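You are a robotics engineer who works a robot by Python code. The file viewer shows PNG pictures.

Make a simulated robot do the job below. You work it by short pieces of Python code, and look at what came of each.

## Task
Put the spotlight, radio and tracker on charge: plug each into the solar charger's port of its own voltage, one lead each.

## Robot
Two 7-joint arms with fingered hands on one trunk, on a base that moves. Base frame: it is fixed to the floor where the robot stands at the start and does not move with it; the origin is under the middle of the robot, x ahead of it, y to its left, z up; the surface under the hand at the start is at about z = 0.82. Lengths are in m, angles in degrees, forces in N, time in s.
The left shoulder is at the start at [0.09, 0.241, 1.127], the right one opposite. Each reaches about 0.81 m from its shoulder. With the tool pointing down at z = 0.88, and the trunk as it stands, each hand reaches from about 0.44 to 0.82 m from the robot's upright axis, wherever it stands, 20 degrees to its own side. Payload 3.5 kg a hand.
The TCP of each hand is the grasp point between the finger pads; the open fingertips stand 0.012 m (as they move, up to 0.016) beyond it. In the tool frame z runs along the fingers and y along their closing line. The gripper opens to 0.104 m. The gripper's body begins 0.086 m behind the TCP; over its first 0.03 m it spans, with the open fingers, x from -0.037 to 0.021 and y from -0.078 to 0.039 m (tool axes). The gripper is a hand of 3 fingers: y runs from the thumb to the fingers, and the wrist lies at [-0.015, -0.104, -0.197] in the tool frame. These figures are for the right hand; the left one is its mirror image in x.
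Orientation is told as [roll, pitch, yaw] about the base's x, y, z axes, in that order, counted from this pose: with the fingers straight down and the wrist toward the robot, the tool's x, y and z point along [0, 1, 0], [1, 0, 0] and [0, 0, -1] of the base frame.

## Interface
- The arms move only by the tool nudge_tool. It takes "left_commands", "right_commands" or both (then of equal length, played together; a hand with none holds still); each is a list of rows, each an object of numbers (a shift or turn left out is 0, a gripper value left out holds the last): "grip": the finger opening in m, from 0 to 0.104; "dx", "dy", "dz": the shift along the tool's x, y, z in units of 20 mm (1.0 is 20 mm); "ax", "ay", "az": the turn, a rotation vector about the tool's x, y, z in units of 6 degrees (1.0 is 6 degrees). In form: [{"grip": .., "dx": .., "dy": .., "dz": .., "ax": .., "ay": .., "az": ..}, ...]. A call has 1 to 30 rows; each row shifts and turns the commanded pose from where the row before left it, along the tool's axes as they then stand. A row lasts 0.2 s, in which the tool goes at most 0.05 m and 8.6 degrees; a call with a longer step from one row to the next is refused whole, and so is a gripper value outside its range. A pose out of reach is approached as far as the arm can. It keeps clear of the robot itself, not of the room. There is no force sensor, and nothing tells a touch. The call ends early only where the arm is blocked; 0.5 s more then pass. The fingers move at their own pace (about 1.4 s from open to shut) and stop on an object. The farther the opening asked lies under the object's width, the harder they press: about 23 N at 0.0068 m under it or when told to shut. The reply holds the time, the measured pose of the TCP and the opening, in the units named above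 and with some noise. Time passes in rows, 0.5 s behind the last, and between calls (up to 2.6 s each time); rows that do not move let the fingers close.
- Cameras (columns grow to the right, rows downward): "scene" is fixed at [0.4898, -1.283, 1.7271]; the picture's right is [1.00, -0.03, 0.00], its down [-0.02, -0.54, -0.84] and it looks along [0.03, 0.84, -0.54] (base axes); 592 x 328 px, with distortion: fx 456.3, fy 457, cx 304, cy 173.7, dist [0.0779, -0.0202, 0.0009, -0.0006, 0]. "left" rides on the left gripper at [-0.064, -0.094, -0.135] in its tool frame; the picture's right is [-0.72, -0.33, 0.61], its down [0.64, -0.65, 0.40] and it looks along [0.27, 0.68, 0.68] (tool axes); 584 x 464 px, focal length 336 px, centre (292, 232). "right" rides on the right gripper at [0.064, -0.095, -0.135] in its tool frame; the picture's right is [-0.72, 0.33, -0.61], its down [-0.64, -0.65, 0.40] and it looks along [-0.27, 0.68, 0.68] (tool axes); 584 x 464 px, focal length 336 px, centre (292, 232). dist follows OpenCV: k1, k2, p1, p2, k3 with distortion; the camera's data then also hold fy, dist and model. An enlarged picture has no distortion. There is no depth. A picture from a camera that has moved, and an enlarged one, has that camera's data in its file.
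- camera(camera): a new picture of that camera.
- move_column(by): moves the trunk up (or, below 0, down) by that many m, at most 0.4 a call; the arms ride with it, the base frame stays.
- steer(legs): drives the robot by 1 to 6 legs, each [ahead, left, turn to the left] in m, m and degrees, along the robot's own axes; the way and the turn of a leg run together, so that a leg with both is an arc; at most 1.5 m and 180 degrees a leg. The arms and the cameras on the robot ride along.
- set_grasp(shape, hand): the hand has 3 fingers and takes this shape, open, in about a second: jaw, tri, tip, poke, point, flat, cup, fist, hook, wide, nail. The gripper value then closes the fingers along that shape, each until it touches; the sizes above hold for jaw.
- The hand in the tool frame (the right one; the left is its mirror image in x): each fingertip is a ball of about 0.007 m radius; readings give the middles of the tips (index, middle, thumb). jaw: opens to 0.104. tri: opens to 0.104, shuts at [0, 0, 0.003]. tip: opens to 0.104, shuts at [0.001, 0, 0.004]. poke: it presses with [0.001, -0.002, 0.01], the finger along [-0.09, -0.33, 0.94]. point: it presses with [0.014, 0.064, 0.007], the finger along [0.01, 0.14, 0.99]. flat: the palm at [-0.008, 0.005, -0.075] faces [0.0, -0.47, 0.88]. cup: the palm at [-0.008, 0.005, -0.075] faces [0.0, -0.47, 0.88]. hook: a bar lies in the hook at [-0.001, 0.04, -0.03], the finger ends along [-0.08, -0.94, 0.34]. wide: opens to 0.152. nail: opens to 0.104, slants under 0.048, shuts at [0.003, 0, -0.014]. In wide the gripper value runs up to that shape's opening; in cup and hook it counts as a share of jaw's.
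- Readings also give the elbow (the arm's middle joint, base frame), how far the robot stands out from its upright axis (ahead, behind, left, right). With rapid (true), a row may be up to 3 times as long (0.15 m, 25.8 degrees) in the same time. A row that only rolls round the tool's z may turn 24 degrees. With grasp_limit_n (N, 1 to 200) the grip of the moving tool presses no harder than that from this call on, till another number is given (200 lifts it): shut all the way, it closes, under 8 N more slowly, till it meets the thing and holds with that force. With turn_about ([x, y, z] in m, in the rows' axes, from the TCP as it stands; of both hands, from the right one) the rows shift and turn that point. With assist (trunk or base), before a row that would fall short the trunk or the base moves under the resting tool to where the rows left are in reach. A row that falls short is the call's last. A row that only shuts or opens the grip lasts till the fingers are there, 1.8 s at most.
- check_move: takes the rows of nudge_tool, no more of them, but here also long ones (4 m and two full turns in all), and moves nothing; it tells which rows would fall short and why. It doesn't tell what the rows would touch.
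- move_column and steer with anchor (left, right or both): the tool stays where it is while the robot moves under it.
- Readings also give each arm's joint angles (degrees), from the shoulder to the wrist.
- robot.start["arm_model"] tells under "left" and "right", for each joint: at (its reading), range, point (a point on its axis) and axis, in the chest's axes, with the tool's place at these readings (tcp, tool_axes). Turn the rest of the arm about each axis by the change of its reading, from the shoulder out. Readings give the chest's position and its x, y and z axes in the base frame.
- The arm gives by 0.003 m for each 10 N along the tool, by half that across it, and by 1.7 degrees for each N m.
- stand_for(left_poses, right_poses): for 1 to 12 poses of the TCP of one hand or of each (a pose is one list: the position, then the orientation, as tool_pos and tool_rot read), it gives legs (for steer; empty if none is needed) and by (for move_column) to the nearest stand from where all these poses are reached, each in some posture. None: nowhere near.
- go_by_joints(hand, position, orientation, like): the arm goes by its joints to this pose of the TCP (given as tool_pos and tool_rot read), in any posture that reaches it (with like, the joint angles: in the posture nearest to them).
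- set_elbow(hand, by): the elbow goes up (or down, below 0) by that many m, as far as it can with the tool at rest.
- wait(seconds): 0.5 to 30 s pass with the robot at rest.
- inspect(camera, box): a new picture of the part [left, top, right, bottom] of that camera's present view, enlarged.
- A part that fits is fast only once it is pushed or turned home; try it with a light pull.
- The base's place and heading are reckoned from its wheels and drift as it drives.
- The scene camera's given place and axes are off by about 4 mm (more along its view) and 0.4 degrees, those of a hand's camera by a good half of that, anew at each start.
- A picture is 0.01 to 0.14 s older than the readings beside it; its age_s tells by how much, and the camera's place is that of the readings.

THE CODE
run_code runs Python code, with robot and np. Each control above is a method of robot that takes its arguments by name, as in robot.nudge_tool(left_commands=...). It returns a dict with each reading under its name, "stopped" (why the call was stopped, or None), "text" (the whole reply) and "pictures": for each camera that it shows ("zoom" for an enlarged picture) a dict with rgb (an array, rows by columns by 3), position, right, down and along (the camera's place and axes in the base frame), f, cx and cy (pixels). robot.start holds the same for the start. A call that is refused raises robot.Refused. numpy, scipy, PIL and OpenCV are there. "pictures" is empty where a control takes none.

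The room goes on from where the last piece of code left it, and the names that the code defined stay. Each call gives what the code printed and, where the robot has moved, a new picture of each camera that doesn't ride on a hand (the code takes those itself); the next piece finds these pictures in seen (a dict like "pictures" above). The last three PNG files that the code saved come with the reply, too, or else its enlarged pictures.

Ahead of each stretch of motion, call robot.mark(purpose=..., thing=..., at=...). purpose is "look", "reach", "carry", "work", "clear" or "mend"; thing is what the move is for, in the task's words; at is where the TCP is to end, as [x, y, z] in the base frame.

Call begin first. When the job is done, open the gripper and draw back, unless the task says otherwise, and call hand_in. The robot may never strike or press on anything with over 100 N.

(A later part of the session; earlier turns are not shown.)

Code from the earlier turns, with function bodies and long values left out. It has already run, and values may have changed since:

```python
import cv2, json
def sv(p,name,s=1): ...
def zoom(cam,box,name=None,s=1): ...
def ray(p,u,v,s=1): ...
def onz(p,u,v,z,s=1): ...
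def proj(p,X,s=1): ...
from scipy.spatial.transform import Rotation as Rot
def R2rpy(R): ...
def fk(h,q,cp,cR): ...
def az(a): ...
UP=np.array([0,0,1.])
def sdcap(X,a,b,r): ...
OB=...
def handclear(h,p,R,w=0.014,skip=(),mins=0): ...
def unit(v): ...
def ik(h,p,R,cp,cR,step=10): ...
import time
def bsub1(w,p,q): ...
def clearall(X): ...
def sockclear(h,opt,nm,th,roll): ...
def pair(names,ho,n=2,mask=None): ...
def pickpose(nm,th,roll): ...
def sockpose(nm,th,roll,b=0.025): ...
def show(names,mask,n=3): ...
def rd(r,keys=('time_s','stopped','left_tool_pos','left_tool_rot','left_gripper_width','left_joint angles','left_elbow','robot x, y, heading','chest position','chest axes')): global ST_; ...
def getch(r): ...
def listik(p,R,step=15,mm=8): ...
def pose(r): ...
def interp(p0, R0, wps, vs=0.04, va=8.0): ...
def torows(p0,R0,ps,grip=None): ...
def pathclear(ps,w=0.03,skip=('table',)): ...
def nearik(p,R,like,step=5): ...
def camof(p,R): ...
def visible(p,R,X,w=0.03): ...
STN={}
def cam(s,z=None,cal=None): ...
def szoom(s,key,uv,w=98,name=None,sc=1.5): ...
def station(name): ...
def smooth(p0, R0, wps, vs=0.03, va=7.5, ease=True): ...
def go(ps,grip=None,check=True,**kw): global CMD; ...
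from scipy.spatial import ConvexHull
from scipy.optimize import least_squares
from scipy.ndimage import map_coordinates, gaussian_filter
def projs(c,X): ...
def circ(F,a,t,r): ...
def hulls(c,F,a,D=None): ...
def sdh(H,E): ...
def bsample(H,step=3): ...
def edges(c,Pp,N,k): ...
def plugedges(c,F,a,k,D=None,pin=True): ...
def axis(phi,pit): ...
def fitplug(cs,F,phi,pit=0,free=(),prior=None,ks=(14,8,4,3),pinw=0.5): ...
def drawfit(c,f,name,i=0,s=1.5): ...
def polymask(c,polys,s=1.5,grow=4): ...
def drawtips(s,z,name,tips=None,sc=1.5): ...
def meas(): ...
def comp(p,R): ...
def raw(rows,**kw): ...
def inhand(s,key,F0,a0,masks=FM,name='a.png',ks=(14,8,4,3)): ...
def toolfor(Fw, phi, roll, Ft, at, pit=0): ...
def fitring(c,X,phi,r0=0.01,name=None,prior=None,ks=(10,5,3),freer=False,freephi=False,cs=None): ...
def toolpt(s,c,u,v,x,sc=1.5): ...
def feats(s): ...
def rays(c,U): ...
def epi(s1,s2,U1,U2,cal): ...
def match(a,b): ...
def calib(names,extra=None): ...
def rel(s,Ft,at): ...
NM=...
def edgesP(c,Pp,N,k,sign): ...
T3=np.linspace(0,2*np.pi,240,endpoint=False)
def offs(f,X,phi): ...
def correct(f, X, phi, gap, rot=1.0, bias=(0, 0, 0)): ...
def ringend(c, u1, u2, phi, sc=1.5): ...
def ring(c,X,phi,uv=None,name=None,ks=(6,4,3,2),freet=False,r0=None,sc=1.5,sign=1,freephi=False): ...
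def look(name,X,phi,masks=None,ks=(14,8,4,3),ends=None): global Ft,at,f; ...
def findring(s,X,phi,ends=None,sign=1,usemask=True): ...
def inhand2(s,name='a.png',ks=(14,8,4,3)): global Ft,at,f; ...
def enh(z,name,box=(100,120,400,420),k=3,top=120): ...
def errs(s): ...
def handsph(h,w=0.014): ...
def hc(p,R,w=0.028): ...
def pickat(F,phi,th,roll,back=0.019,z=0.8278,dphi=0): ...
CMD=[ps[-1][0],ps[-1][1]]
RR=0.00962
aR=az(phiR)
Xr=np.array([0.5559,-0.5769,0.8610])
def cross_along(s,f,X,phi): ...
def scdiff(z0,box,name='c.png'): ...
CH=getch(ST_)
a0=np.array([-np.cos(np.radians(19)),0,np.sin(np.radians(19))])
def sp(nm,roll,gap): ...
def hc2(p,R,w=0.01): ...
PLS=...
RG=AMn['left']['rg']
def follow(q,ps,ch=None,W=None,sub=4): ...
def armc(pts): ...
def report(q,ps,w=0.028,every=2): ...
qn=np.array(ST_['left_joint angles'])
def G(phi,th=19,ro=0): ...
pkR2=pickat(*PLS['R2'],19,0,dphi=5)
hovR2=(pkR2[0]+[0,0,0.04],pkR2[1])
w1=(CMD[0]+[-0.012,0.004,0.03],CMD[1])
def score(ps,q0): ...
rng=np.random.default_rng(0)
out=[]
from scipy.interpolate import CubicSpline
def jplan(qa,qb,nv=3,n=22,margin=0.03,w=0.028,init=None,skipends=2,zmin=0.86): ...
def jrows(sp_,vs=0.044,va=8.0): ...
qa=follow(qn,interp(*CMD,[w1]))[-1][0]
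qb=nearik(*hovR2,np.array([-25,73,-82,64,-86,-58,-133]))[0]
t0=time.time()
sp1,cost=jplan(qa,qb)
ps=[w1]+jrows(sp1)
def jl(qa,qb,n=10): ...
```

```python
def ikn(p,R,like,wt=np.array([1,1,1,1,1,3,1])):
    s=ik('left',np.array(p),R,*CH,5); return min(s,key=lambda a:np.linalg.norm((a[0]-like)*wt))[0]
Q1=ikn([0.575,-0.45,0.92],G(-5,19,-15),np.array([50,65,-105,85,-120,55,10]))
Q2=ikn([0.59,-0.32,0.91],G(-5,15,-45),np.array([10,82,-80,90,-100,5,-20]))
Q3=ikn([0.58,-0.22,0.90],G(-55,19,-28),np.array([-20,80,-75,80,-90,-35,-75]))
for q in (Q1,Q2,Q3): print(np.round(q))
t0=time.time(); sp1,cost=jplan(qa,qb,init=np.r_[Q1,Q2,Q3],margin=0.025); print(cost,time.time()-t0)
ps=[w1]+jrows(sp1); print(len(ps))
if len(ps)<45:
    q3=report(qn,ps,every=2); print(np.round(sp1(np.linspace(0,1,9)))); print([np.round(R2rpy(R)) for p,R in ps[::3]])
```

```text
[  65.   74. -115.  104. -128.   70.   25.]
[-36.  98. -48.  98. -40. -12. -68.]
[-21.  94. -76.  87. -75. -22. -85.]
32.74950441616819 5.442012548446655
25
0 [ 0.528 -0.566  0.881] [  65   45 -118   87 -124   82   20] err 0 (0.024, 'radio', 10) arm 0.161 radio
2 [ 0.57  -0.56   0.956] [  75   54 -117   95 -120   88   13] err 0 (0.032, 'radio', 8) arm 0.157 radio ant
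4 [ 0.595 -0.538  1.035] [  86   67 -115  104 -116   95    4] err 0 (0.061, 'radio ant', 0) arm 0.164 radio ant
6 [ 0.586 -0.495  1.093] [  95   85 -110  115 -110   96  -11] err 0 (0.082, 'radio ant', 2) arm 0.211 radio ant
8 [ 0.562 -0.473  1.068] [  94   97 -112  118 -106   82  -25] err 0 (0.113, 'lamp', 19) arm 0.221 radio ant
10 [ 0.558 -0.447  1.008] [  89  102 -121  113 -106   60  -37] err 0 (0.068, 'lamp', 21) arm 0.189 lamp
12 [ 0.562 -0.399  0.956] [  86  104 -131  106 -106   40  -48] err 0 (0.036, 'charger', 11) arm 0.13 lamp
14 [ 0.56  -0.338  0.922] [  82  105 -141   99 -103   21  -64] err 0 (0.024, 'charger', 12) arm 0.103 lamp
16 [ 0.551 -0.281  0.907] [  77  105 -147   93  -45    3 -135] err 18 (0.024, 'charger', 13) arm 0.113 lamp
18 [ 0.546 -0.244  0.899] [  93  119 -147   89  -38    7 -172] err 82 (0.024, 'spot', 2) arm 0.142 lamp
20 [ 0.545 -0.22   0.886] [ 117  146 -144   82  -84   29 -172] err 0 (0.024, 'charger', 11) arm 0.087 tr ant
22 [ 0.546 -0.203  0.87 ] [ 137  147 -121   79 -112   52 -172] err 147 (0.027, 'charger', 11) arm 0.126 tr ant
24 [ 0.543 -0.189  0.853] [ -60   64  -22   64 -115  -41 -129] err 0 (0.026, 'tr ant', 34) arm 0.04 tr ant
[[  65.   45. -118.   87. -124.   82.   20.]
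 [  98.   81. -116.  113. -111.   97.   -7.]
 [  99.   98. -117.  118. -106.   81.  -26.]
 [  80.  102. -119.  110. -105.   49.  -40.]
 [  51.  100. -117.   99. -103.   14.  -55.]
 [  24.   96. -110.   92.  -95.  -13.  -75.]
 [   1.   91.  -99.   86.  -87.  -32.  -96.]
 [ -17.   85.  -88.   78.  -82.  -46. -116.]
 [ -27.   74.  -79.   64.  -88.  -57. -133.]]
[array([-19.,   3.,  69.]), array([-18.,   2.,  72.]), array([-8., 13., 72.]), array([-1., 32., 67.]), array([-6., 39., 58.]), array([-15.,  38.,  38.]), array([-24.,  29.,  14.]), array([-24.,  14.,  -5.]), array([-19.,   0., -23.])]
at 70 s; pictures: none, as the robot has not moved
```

```python
def chk(ps,p0=None,full=False):
    c=robot.check_move(left_commands=torows(*(p0 or CMD),ps)); t=c['text']
    return t if full else ('OK' if 'every row is in reach' in t else t[:420])
print('planned',chk(ps,full=True))
psA=ps
for nm,wp in dict(
  plain=[w1,(np.array([0.56,-0.45,0.95]),G(-21)),(np.array([0.60,-0.30,0.97]),G(-45)),(np.array([0.56,-0.2,0.96]),G(-85)),hovR2],
  roll=[w1,(np.array([0.57,-0.45,0.94]),G(-10,15,-15)),(np.array([0.58,-0.32,0.92]),G(-15,10,-42)),(np.array([0.565,-0.23,0.90]),G(-60,15,-28)),hovR2],
  roll2=[w1,(np.array([0.57,-0.45,0.94]),G(-15,10,-15)),(np.array([0.565,-0.34,0.925]),G(-28,8,-38)),(np.array([0.55,-0.25,0.90]),G(-75,22,-28)),hovR2]).items():
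    q=smooth(*CMD,wp,vs=0.04); print(nm,len(q),pathclear(q,0.028),chk(q))
```

```text
planned every row is in reach
left fingertips at the last pose, as now bent (base frame): [[0.553, -0.192, 0.867], [0.551, -0.164, 0.903], [0.531, -0.182, 0.869]]
plain 19 (0.0231, 'radio', 10, 'row', 0, 19) left hand would fall short: row 9, 10, 11, 12, 13, 14, 15, 16, 17, 18, 19 (row 9: joint 5 at its end (1 is at the shoulder); short by 0.015 m and 3.0 degrees; another posture of the arm reaches the last pose; with assist the robot looks for a place from which the rows are in reach)
left fingertips at the last pose, as now bent (base frame): [[0.553, -0.192, 0.867], [0.55, -0.164, 0.903], [0.531, -0.182, 0.869]]
roll 23 (0.012, 'charger', 11, 'row', 14, 23) left hand would fall short: row 14, 15, 16, 17, 18, 19, 20, 21, 22, 23 (row 14: joint 3, 5 at its end (1 is at the shoulder); short by 0.005 m and 3.0 degrees; another posture of the arm reaches the last pose; with assist the robot looks for a place from which the rows are in reach)
left fingertips at the last pose, as now bent (base frame): [[0.553, -0.192, 0.867], [0.55, -0.164, 0.903], [0.531, -0.182, 0.869]]
roll2 21 (0.0207, 'charger', 11, 'row', 13, 21) left hand would fall short: row 13, 14, 15, 16, 17, 18, 19, 20, 21 (row 13: joint 3, 5 at its end (1 is at the shoulder); short by 0.014 m and 7.0 degrees; another posture of the arm reaches the last pose; with assist the robot looks for a place from which the rows are in reach)
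left fingertips at the last pose, as now bent (base frame): [[0.553, -0.192, 0.867], [0.551, -0.164, 0.903], [0.531, -0.182, 0.869]]
at 70 s; pictures: scene
```

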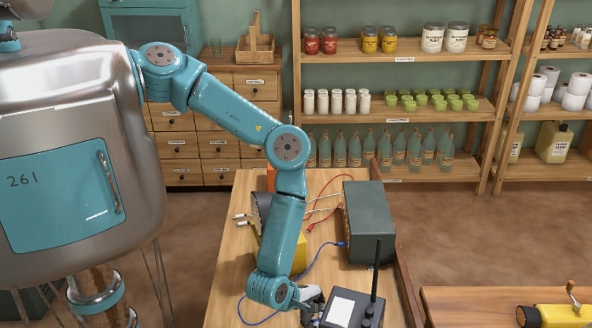

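```python
OB['plug9']=lambda X:sdcap(X,[0.632,-0.306,0.861],[0.585,-0.308,0.859],0.007)
print(pathclear(psA,0.027))
robot.mark(purpose='clear',thing='blue plug in the radio',at=w1[0].tolist())
r=raw([dict(grip=0.026)],grasp_limit_n=10)
r=go(interp(*CMD,[w1+(0.018,)]))
s=station('ag'); z=szoom(s,'pl',proj(cam(s),Xr-0.012*aR),110,'a.png'); sv(s['full'],'b.png',1.5)
print(chk(psA[1:]))
```

```text
(0.0047, 'radio', 8, 'row', 1, 25)
time_s 71.2; stopped None; left_tool_pos [0.5385, -0.5712, 0.8509]; left_tool_rot [-19.2, 3.2, 68.4]; left_gripper_width 0.0263; left_joint angles [61.8, 41.0, -118.4, 77.9, -123.9, 76.6, 17.2]; left_elbow [0.4798, -0.4614, 1.257]; chest position [0.0016, -0.4587, 1.3901]; left_fingertips [[-0.0019, 0.0209, -0.0127], [0.009, -0.0046, -0.0478], [-0.003, -0.021, -0.0151]]; 
time_s 72.0; stopped None; left_tool_pos [0.5294, -0.5648, 0.8829]; left_tool_rot [-19.2, 3.2, 68.4]; left_gripper_width 0.0263; left_joint angles [65.5, 45.3, -118.3, 88.1, -124.4, 81.7, 20.1]; left_elbow [0.4898, -0.4486, 1.2758]; chest position [0.0015, -0.4586, 1.3901]; left_fingertips [[-0.0019, 0.0209, -0.0127], [0.0091, -0.0044, -0.047], [-0.003, -0.021, -0.0151]]; 
OK
at 72 s; pictures: scene, a.png, b.png
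```

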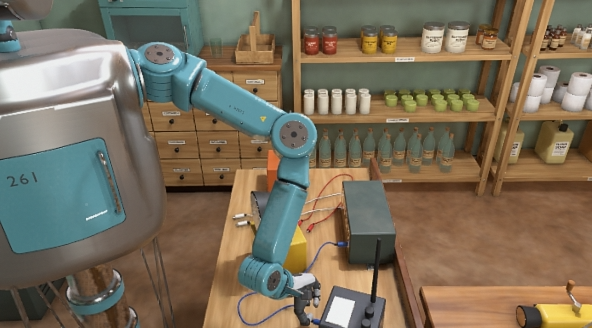

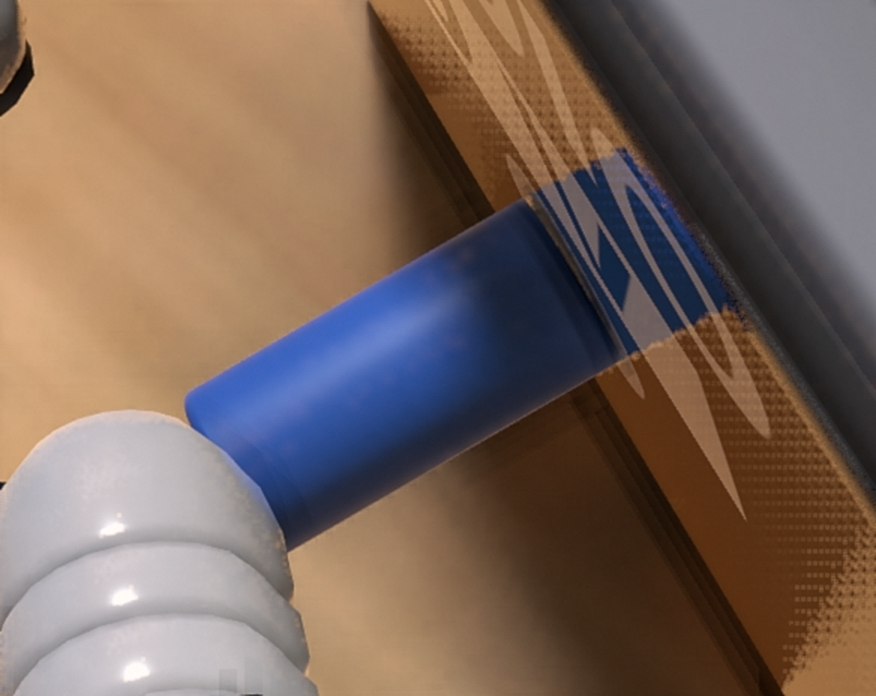

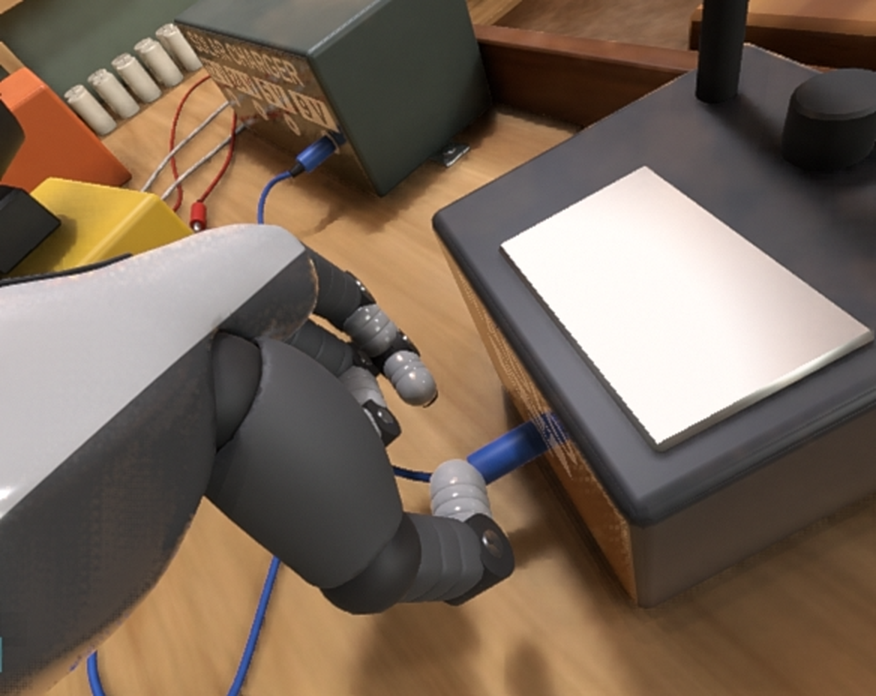

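```python
ps=[(p.copy(),R) for p,R in psA[1:]]
for i,d in enumerate((0.018,0.022,0.014,0.006)): ps[i]=(ps[i][0]-d*aR,ps[i][1])
fine=interp(*CMD,ps,0.008,2); print(pathclear(fine,0.027)); print(max(np.linalg.norm(a[0]-b[0]) for a,b in zip([CMD]+ps,ps)))
robot.mark(purpose='reach',thing='red lead, first plug',at=pkR2[0].tolist())
if pathclear(fine,0.027)[0]>0.015:
    r=go(ps)
    s=station('ah'); errs(s); sv(s['full'],'b.png',1.5); z=szoom(s,'pl',proj(cam(s),np.array(PLS['R2'][0])-0.012*az(242)),120,'a.png')
    zs=zoom('scene',[270,170,370,260],'c.png',2)
```

```text
(0.0216, 'radio', 8, 'row', 5, 111)
0.04594025992844319
time_s 78.1; stopped None; left_tool_pos [0.5429, -0.1896, 0.853]; left_tool_rot [-19.1, 0.0, -22.9]; left_gripper_width 0.0263; left_joint angles [6.1, 71.8, -127.0, 64.2, -72.4, -67.6, -130.6]; left_elbow [0.4654, -0.2254, 1.2732]; chest position [0.0014, -0.4575, 1.3902]; left_fingertips [[-0.0019, 0.0209, -0.0127], [0.0091, -0.0044, -0.047], [-0.003, -0.021, -0.0151]]; 
err [-0.0858 -1.3955  2.0183] reading [-0.0098 -0.4133 -0.38  ] fk [0.4435 0.5457 0.685 ]
at 78 s; pictures: scene, b.png, a.png, c.png
```

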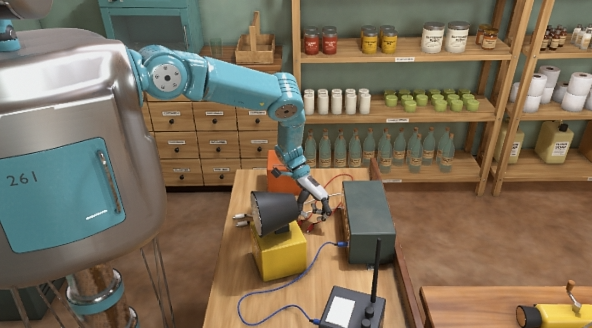

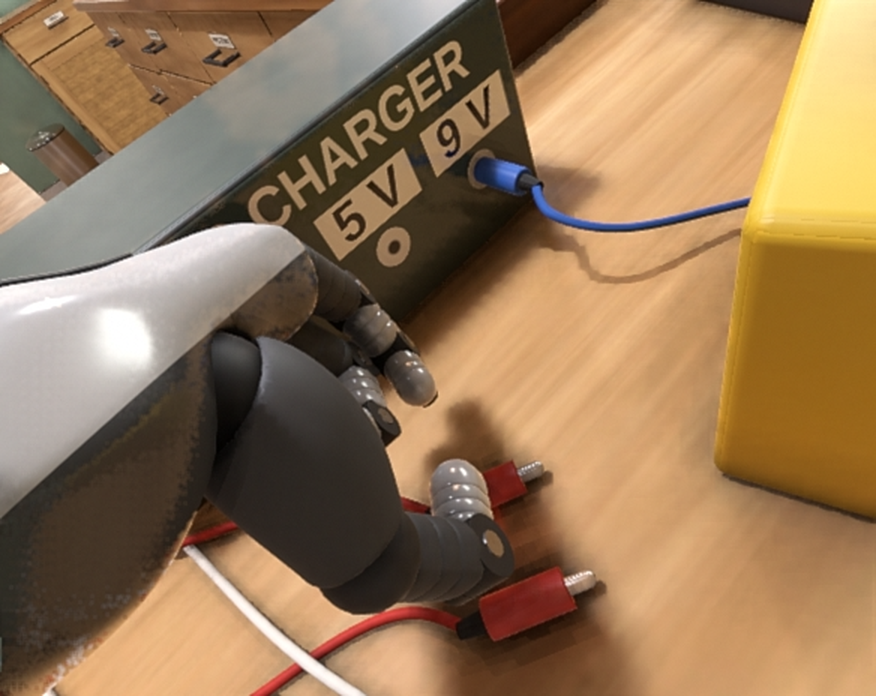

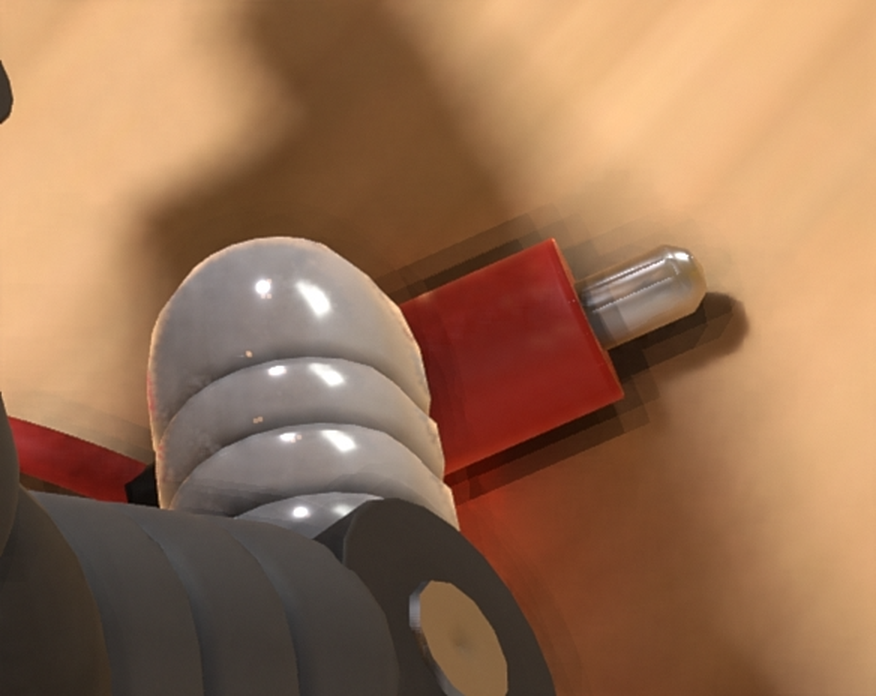

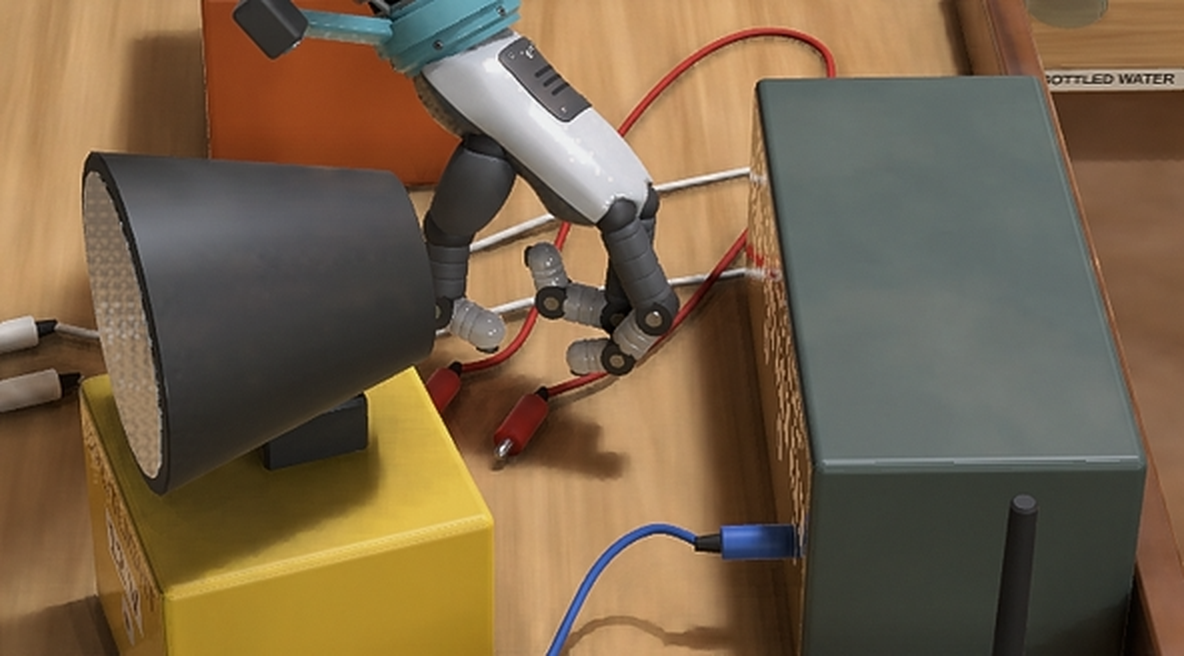

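```python
s=STN['ah']; c=polymask(cam(s,s['z']['pl']),[[(0,400),(140,400),(150,300),(280,230),(400,290),(460,470),(560,695),(0,695)]])
fR2=fitplug([c],onz(c,588,318,0.8265,1.5),242,prior=lambda F,ph,pi:[pi*3]); print('R2',fR2['F'],fR2['phi'],fR2['pit'],fR2['sd']); drawfit(c,fR2,'a.png')
z=szoom(s,'R1',(358,400),120); c=cam(s,z); polymask(c,[[(0,0),(250,0),(250,200),(0,400)]])
fR1=fitplug([c],onz(cam(s),567,587,0.8265,1.5),242); print('R1',fR1['F'],fR1['phi'],fR1['pit'],fR1['sd']); drawfit(c,fR1,'b.png')
f_=fitplug([c],fR1['F'],fR1['phi'],free=('L','rp','Lp'),ks=(6,4,3)); print(f_['F'],f_['D'])
z=szoom(s,'p5',(262,164),98); c=cam(s,z); print('p5',ring(c,[0.6384,-0.244,0.861],-1.2,tuple(proj(c,onz(cam(s),394,247,0.861,1.5),1.5)),None,ks=(10,6,3,2),freephi=True))
z=szoom(s,'p9',(335,118),98,'c.png')
d=fR1['F']-fR2['F']; print('R1 rel',d@az(fR2['phi']),d@az(fR2['phi']-90))
```

```text
R2 [ 0.5305 -0.2015  0.8272] 242.44241262009004 -0.07247174199637257 [0.0949 0.0461 0.2056 0.1296 0.1905]
R1 [ 0.4937 -0.1827  0.8277] 242.64843828835967 -0.2876116755989956 [0.0216 0.0203 0.0896 0.0757 0.2785]
[ 0.4937 -0.1827  0.8277] {'r': 0.0065, 'L': np.float64(0.028005032356948668), 'rp': np.float64(0.0027073335572262215), 'Lp': np.float64(0.009110032208996295), 'c': 0.0013}
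p5 (array([ 0.6369, -0.2444,  0.8643]), -1.08, 0.1, 0.263, 348)
R1 rel 0.00033843609969743196 0.041331659546601895
at 78 s; pictures: a.png, b.png, c.png
```

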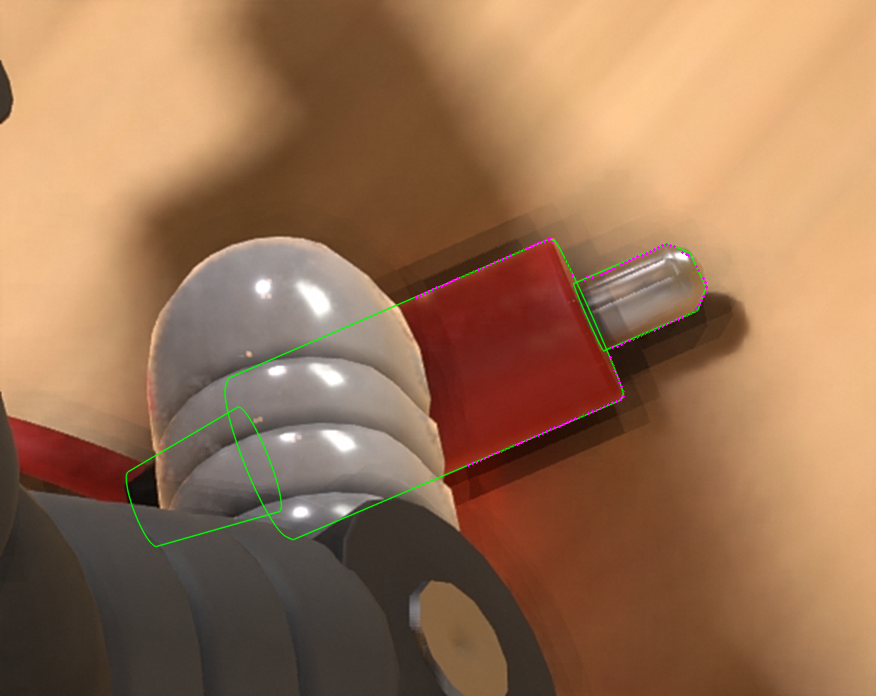

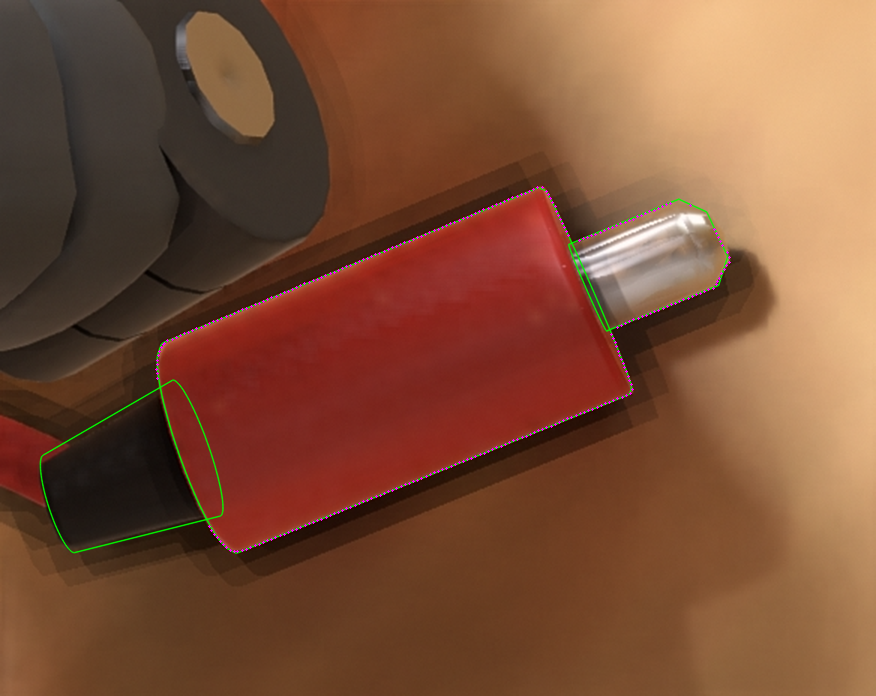

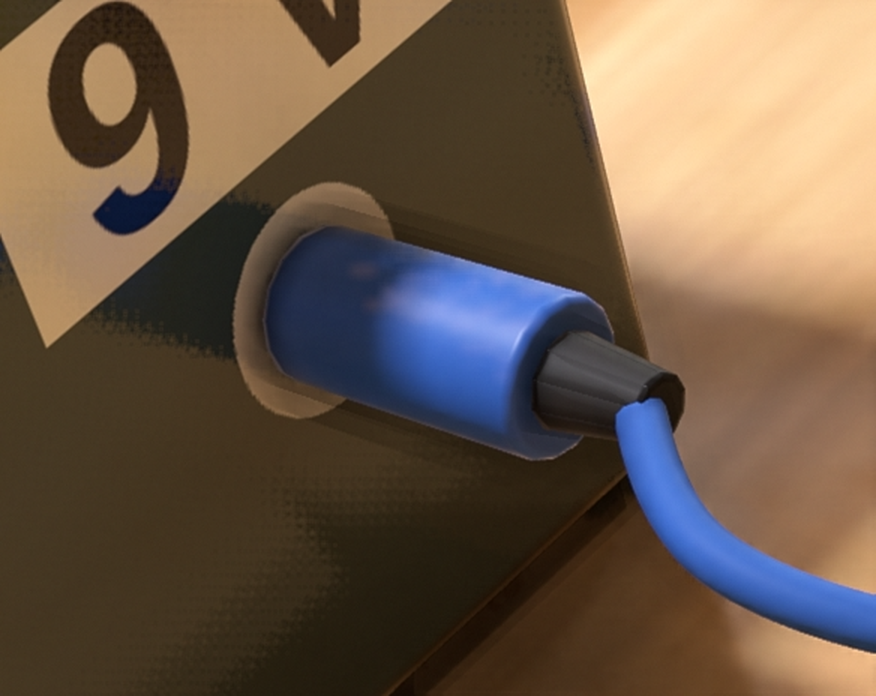

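```python
def track(s): return ((s['p']-CMD[0])+(s['pr']-CMD[0])+(fk('left',s['q'],*s['ch'])[0]-CMD[0]))/3
def tocmd(s,X): return X-s['p']+CMD[0]+track(s)
s=STN['ah']; Fc=tocmd(s,fR2['F']); ph=fR2['phi']; print(Fc)
NT=np.array([-0.0025,0.0,-0.0142])
def rakepose(Fc,ph,cu,H,dphi=0,th=19,back=0.019):
    p,R=pickat(Fc,ph,th,0,back=back,z=0.82+H,dphi=dphi); return p+cu*az(ph-90),R
wp=[rakepose(Fc,ph,cu/1000,H/1000,3) for cu,H in ((-6,36),(-10,23),(-10,16.5),(-14,13),(-19,9.5),(-20.5,8))]
print([hc(*w) for w in wp])
r=go(wp)
s=station('ai'); errs(s); z=szoom(s,'pl',(305,300),150,'a.png'); zs=zoom('scene',[290,195,340,240],'c.png',2)
```

```text
[ 0.5307 -0.2005  0.8259]
[(0.02, 'tr ant', 34), (0.017, 'tr ant', 34), (0.016, 'tr ant', 34), (0.017, 'tr ant', 34), (0.02, 'tr ant', 34), (0.021, 'tr ant', 34)]
time_s 79.5; stopped None; left_tool_pos [0.5565, -0.1951, 0.8149]; left_tool_rot [-19.2, 0.0, -24.4]; left_gripper_width 0.0263; left_joint angles [2.1, 62.0, -126.2, 46.9, -71.5, -65.2, -122.5]; left_elbow [0.4386, -0.2298, 1.2288]; chest position [0.0014, -0.4576, 1.3901]; left_fingertips [[-0.0019, 0.0209, -0.0127], [0.0091, -0.0044, -0.047], [-0.003, -0.021, -0.0151]]; 
err [-0.9297 -0.7918  0.2616] reading [-0.241   0.1428  1.1403] fk [0.0724 0.6497 1.3333]
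at 80 s; pictures: scene, a.png, c.png
```

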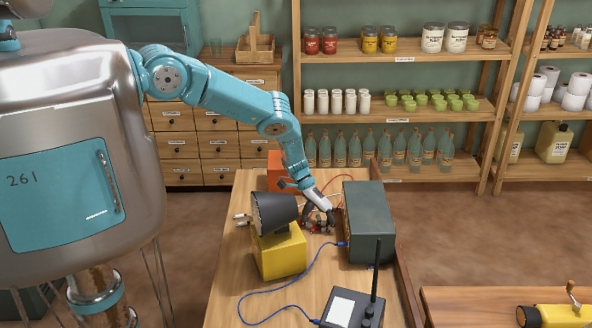

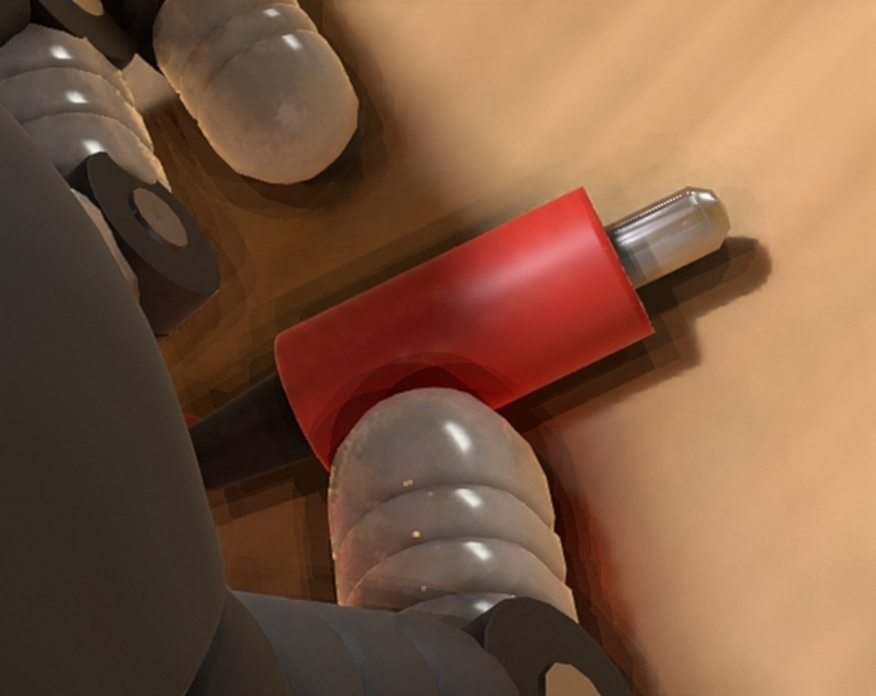

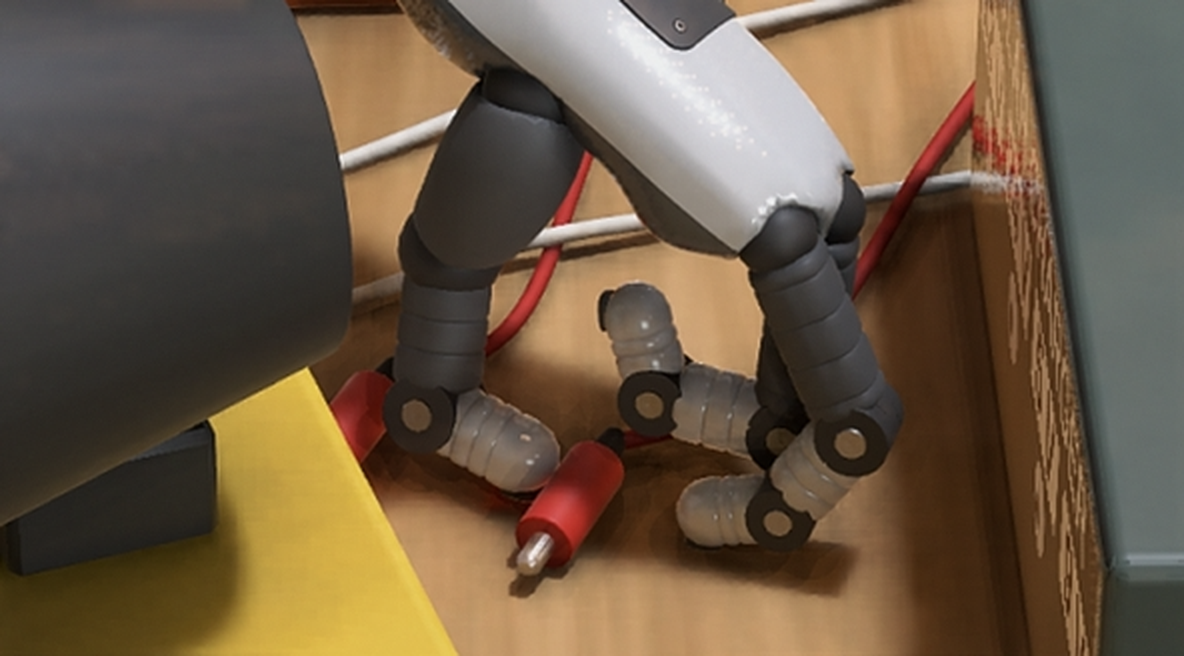

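```python
ps=[(CMD[0]+[0,0,-0.0007]+0.002*az(ph-90),CMD[1])]
r=raw(torows(*CMD,ps)+[dict(grip=0.0)],grasp_limit_n=5); CMD=[ps[-1][0],ps[-1][1]]
s=station('aj'); errs(s); szoom(s,'pl',(312,282),120)
Ft=np.array([-0.0205,-0.002,-0.007]); at=a0.copy()
Ft,at,f=inhand(s,'pl',Ft,at,masks=NM,name='a.png',ks=(30,14,8,4,3)); rel(s,Ft,at)
```

```text
time_s 80.7; stopped None; left_tool_pos [0.5561, -0.1952, 0.8143]; left_tool_rot [-19.1, 0.0, -24.3]; left_gripper_width 0.016; left_joint angles [1.9, 61.7, -126.1, 46.6, -71.3, -65.1, -122.5]; left_elbow [0.4377, -0.2291, 1.2244]; chest position [0.0013, -0.4576, 1.3902]; left_fingertips [[-0.0028, 0.0139, -0.0136], [0.0091, -0.0044, -0.047], [-0.0031, -0.0162, -0.0152]]; 
err [ 1.3114 -1.7409  1.4388] reading [ 1.1321 -0.8825  1.2403] fk [1.0164 0.0205 0.6921]
world F [ 0.5458 -0.2121  0.8268] phi -115.40 pit 0.25 | tool F [-21.8998  -2.969   -5.4959] tilt 18.77 side -1.13 sd [0.0811 0.0589 0.139  0.2842 0.415 ] 177
['back 21.0 side 16.5 up 1.5', 'back 20.7 side -13.6 up 3.1']
at 81 s; pictures: scene, a.png
```

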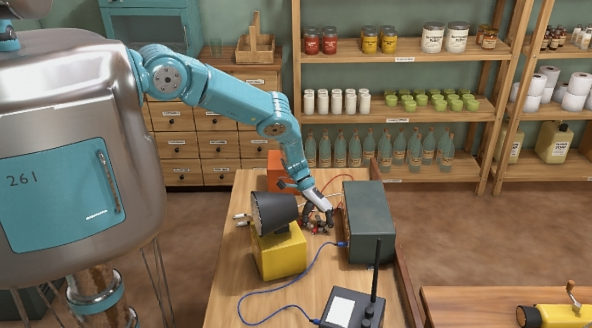

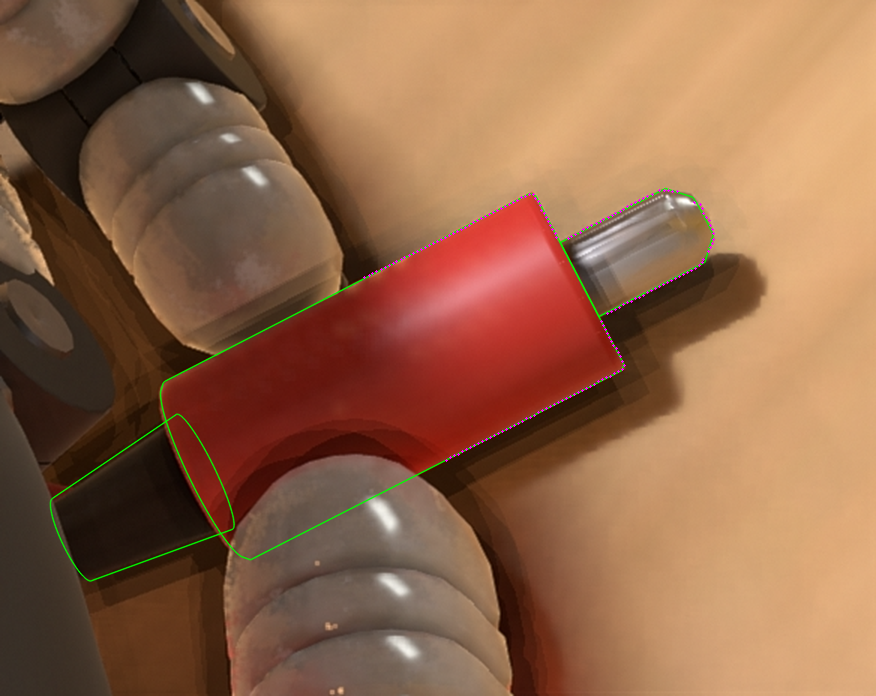

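```python
r=raw([dict(grip=0.0)],grasp_limit_n=10)
robot.mark(purpose='carry',thing='red lead, first plug, to the tracker',at=[0.383,0.057,0.851])
r=go(interp(*CMD,[(CMD[0]+[0,0,0.018],CMD[1],0.009)]))
s=station('ak'); errs(s); szoom(s,'pl',(312,282),120)
Ft,at,f=inhand(s,'pl',Ft+[0.001,0.001,0.002],at,masks=NM,name='a.png',ks=(26,14,8,4,3)); rel(s,Ft,at)
XT=np.array([0.403,0.055,0.861]); phT=-1
pre=toolfor(XT-0.036*az(phT),phT,-5,Ft,at)
wp=[(np.array([0.535,-0.19,0.87]),G(258)),(np.array([0.45,-0.14,0.895]),G(295,19,-3)),(np.array([0.36,-0.06,0.885]),G(335,19,-5)),(np.array([0.34,0.015,0.865]),G(353,19,-5)),pre]
ps=smooth(*CMD,wp,vs=0.025,va=7); print(len(ps),pathclear(interp(*CMD,ps,0.01,3),0.008)); print(chk(ps)); q=report(ST_['left_joint angles'],ps,0.008,3)
```

```text
time_s 81.5; stopped None; left_tool_pos [0.5564, -0.1954, 0.814]; left_tool_rot [-19.1, 0.0, -24.3]; left_gripper_width 0.0079; left_joint angles [1.9, 61.6, -126.1, 46.5, -71.3, -65.1, -122.5]; left_elbow [0.4377, -0.2291, 1.2244]; chest position [0.0014, -0.4576, 1.3901]; left_fingertips [[-0.0021, 0.0091, -0.0136], [0.009, -0.0038, -0.0501], [-0.0024, -0.0128, -0.0167]]; 
time_s 82.3; stopped None; left_tool_pos [0.5557, -0.1948, 0.832]; left_tool_rot [-19.0, 0.0, -24.3]; left_gripper_width 0.0065; left_joint angles [4.4, 66.6, -126.2, 54.2, -72.7, -65.7, -125.9]; left_elbow [0.4529, -0.2277, 1.2471]; chest position [0.0014, -0.4576, 1.3902]; left_fingertips [[-0.0038, 0.0094, -0.0135], [0.0093, -0.0034, -0.0556], [-0.0026, -0.0134, -0.0153]]; 
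err [ 1.3476 -2.1105  1.8244] reading [ 0.7321 -0.4825  0.9403] fk [ 1.758  -0.1042  1.0911]
world F [ 0.5456 -0.2124  0.8446] phi -116.64 pit -0.76 | tool F [-21.7041  -3.1246  -4.927 ] tilt 19.69 side -2.37 sd [0.0903 0.0458 0.1409 0.2625 0.3836] 172
['back 20.2 side 11.7 up 2.0', 'back 21.0 side -11.1 up 3.3']
18 (0.0178, 'tracker', 11, 'row', 34, 52)
OK
0 [ 0.547 -0.193  0.85 ] [   6   72 -125   66  -70  -66 -131] err 0 (0.034, 'tr ant', 34) arm 0.054 tr ant
3 [ 0.512 -0.18   0.882] [   6   80 -124   88  -56  -68 -137] err 0 (0.064, 'spot', 2) arm 0.092 tr ant
6 [ 0.458 -0.145  0.895] [   1   78 -123  100  -41  -76 -131] err 0 (0.055, 'tr ant', 24) arm 0.14 tr ant
9 [ 0.397 -0.103  0.892] [  -5   72 -122  104  -26  -80 -116] err 0 (0.037, 'tracker', 21) arm 0.154 lamp
12 [ 0.355 -0.048  0.883] [ -11   67 -119  101  -17  -74  -99] err 0 (0.027, 'tracker', 11) arm 0.158 lamp
15 [0.34  0.022 0.863] [ -17   62 -117   89  -13  -60  -82] err 0 (0.053, 'tracker', 10) arm 0.158 tr ant
17 [0.348 0.057 0.849] [ -19   60 -115   79  -13  -50  -74] err 0 (0.048, 'tracker', 2) arm 0.143 tr ant
at 82 s; pictures: scene, a.png
```

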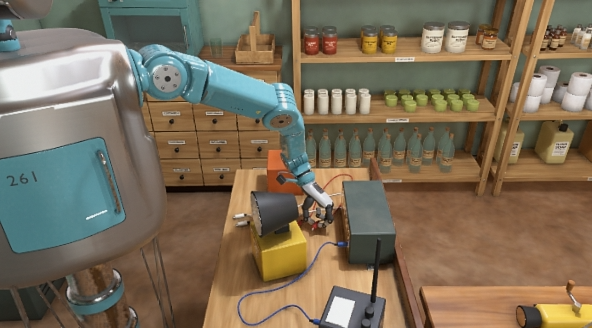

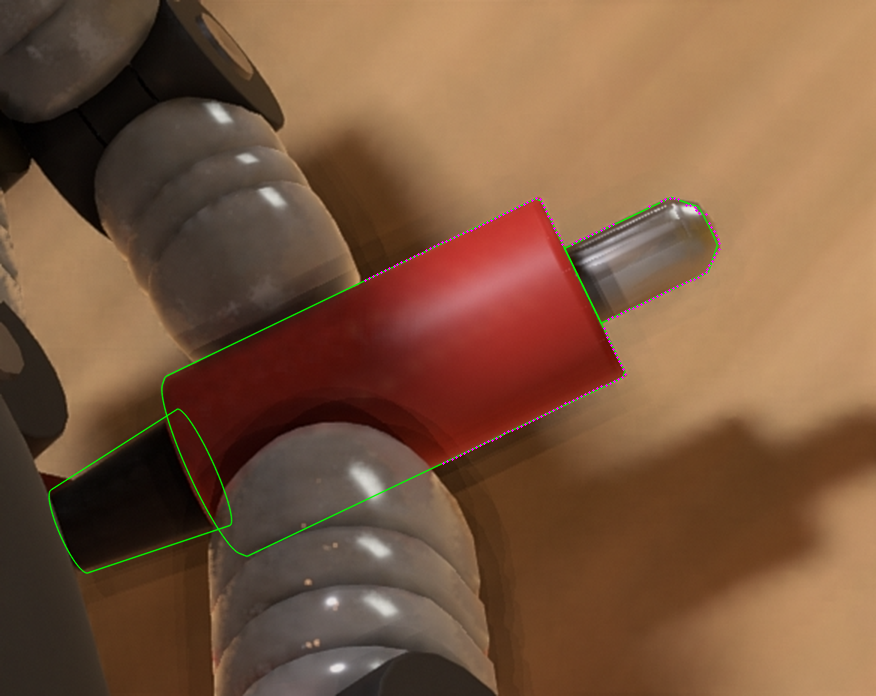

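```python
wp[2]=(np.array([0.352,-0.07,0.89]),G(335,19,-5)); wp[3]=(np.array([0.337,0.012,0.868]),G(353,19,-5))
ps=smooth(*CMD,wp,vs=0.025,va=7); print(len(ps),pathclear(interp(*CMD,ps,0.01,3),0.008))
r=go(ps)
s=station('al'); errs(s); sv(s['full'],'c.png',1.5); szoom(s,'pl',(312,282),120)
Ft,at,f=inhand(s,'pl',Ft,at,masks=NM,name='a.png',ks=(26,14,8,4,3)); rel(s,Ft,at)
z=szoom(s,'port',proj(cam(s),XT+[0,0,0.008]),140,'b.png')
```

```text
19 (0.0249, 'tr ant', 34, 'row', 0, 53)
time_s 86.5; stopped None; left_tool_pos [0.3481, 0.0577, 0.8489]; left_tool_rot [-19.4, 5.1, 91.2]; left_gripper_width 0.0064; left_joint angles [-21.2, 60.4, -112.2, 79.0, -14.1, -49.7, -75.6]; left_elbow [0.4071, -0.1763, 1.2364]; chest position [0.0014, -0.4574, 1.3901]; left_fingertips [[-0.0038, 0.0094, -0.0135], [0.0084, -0.003, -0.0581], [-0.0026, -0.0134, -0.0153]]; 
err [-0.3692 -1.1856  0.7041] reading [-0.0436  0.4464  0.0117] fk [ 0.7624  0.2226 -0.2026]
world F [0.367  0.0545 0.8621] phi 0.78 pit 0.27 | tool F [-22.229   -3.0531  -5.2117] tilt 19.15 side -0.43 sd [0.0299 0.0868 0.1541 0.2177 0.3714] 186
['back 20.2 side 12.3 up 1.8', 'back 21.8 side -10.5 up 3.1']
at 87 s; pictures: scene, c.png, a.png, b.png
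```

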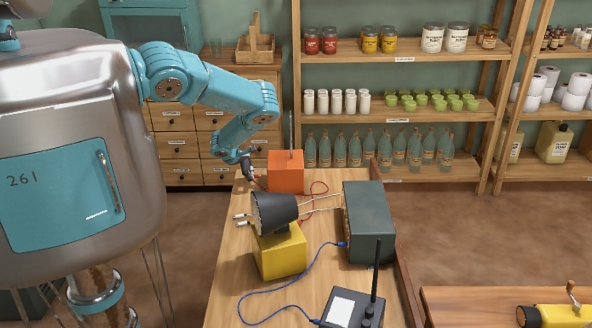

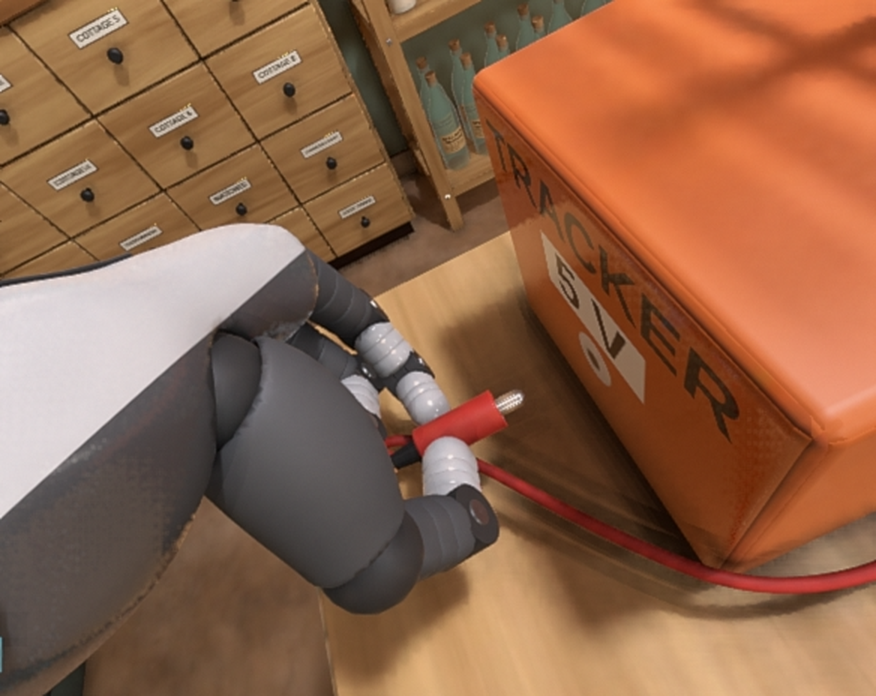

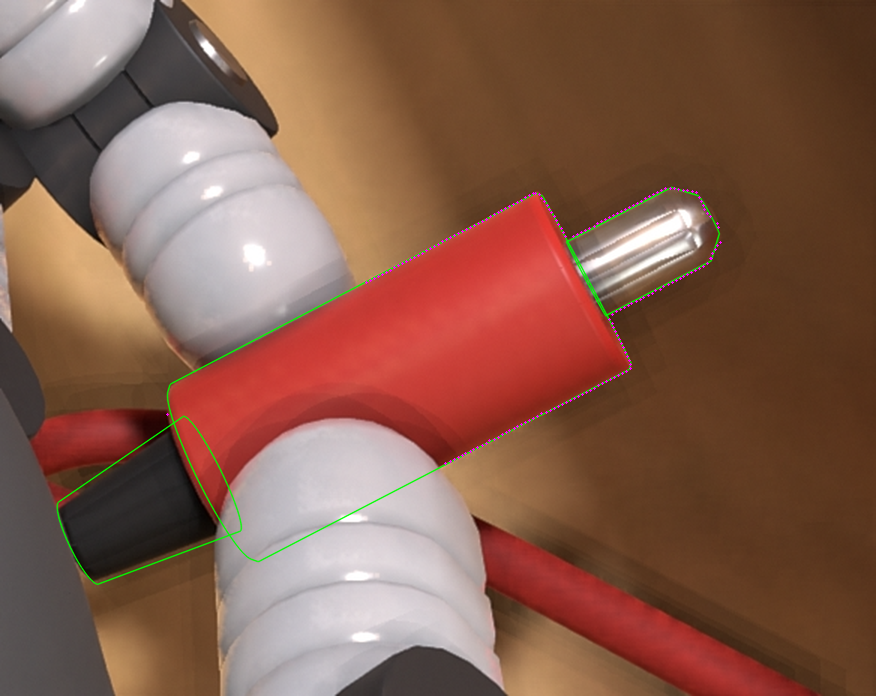

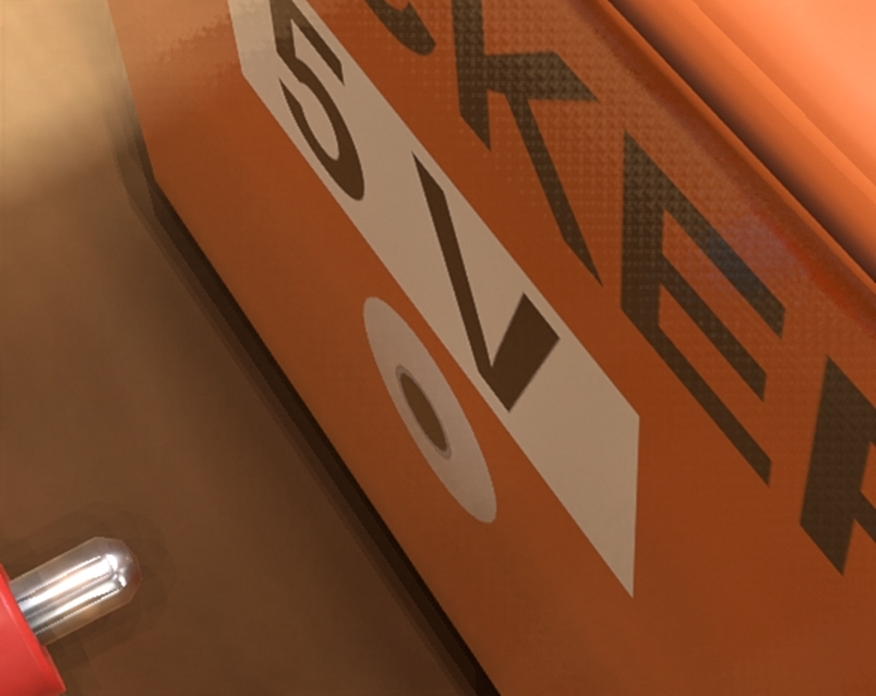

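```python
GW=np.array([0.0,0.3,0.7])
def findring(s,X,phi,ends=None,sign=1,usemask=True,freephi=False,key='port',rng_=44):
    c=cam(s,s['z'][key]); m=np.zeros(c['rgb'].shape[:2],np.uint8); c['g']=gaussian_filter(c['rgb'].astype(float)@GW,0.7)
    if usemask:
        b,p,t=hulls(c,f['F'],f['a'])
        for H in (b,p): cv2.fillPoly(m,[np.round(H.points[H.vertices]).astype(np.int32)],1)
    c['mask']=cv2.dilate(m,np.ones((9,9),np.uint8))>0
    if ends: X=ringend(c,*ends,phi)
    else:
        g=c['g']; l=az(phi+90); H=ConvexHull(projs(c,X+RR*(np.cos(T3)[:,None]*l+np.sin(T3)[:,None]*UP))); Pp,N=bsample(H,4)
        best=(-9e9,0,0); ok=~c['mask']
        def val(Q): Q=np.clip(np.round(Q).astype(int),0,[583,463]); return g[Q[:,1],Q[:,0]],ok[Q[:,1],Q[:,0]]
        for du in range(-rng_,rng_+1,2):
            for dv in range(-rng_,rng_+1,2):
                a,o1=val(Pp-2*N+[du,dv]); b,o2=val(Pp+2*N+[du,dv]); sc=(np.clip(sign*(a-b),-12,12)*o1*o2).sum()
                if sc>best[0]: best=(sc,du,dv)
        u=projs(c,np.array(X))+best[1:]; o,d=ray(c,*u); X=o+d*np.linalg.norm(X-o)
    o=ring(c,X,phi,None,'b.png',ks=(5,4,3,2,2),sign=sign,freephi=freephi); print('ring',o)
    if usemask: offs(f,o[0],o[1]); cross_along(s,f,o[0],o[1])
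    return o[0]
s=STN['al']; X=findring(s,XT,phT,ends=((371,297),(490,522)),freephi=True)
cf=cam(s); A=onz(cf,476,80,0.929,1.5); B=onz(cf,812,434,0.929,1.5); print(A,B,np.degrees(np.arctan2(*(A-B)[[1,0]]))-90)
cz=cam(s,s['z']['port']); A=onz(cz,243,73,0.873,1.5); B=onz(cz,633,597,0.873,1.5); print(A,B,np.degrees(np.arctan2(*(A-B)[[1,0]]))-90)
```

```text
ring (array([0.4015, 0.0548, 0.8621]), -0.43, 0.1, 0.174, 303)
tip gap 25.3 left -0.3 up 0.1 | dphi 1.2 pit 0.3
cross -0.2 toward camera 0.2
[0.4042 0.1166 0.929 ] [ 0.4028 -0.0077  0.929 ] -0.6383723577977634
[0.4025 0.0836 0.873 ] [0.4023 0.0297 0.873 ] -0.23885140513462488
at 87 s; pictures: b.png
```

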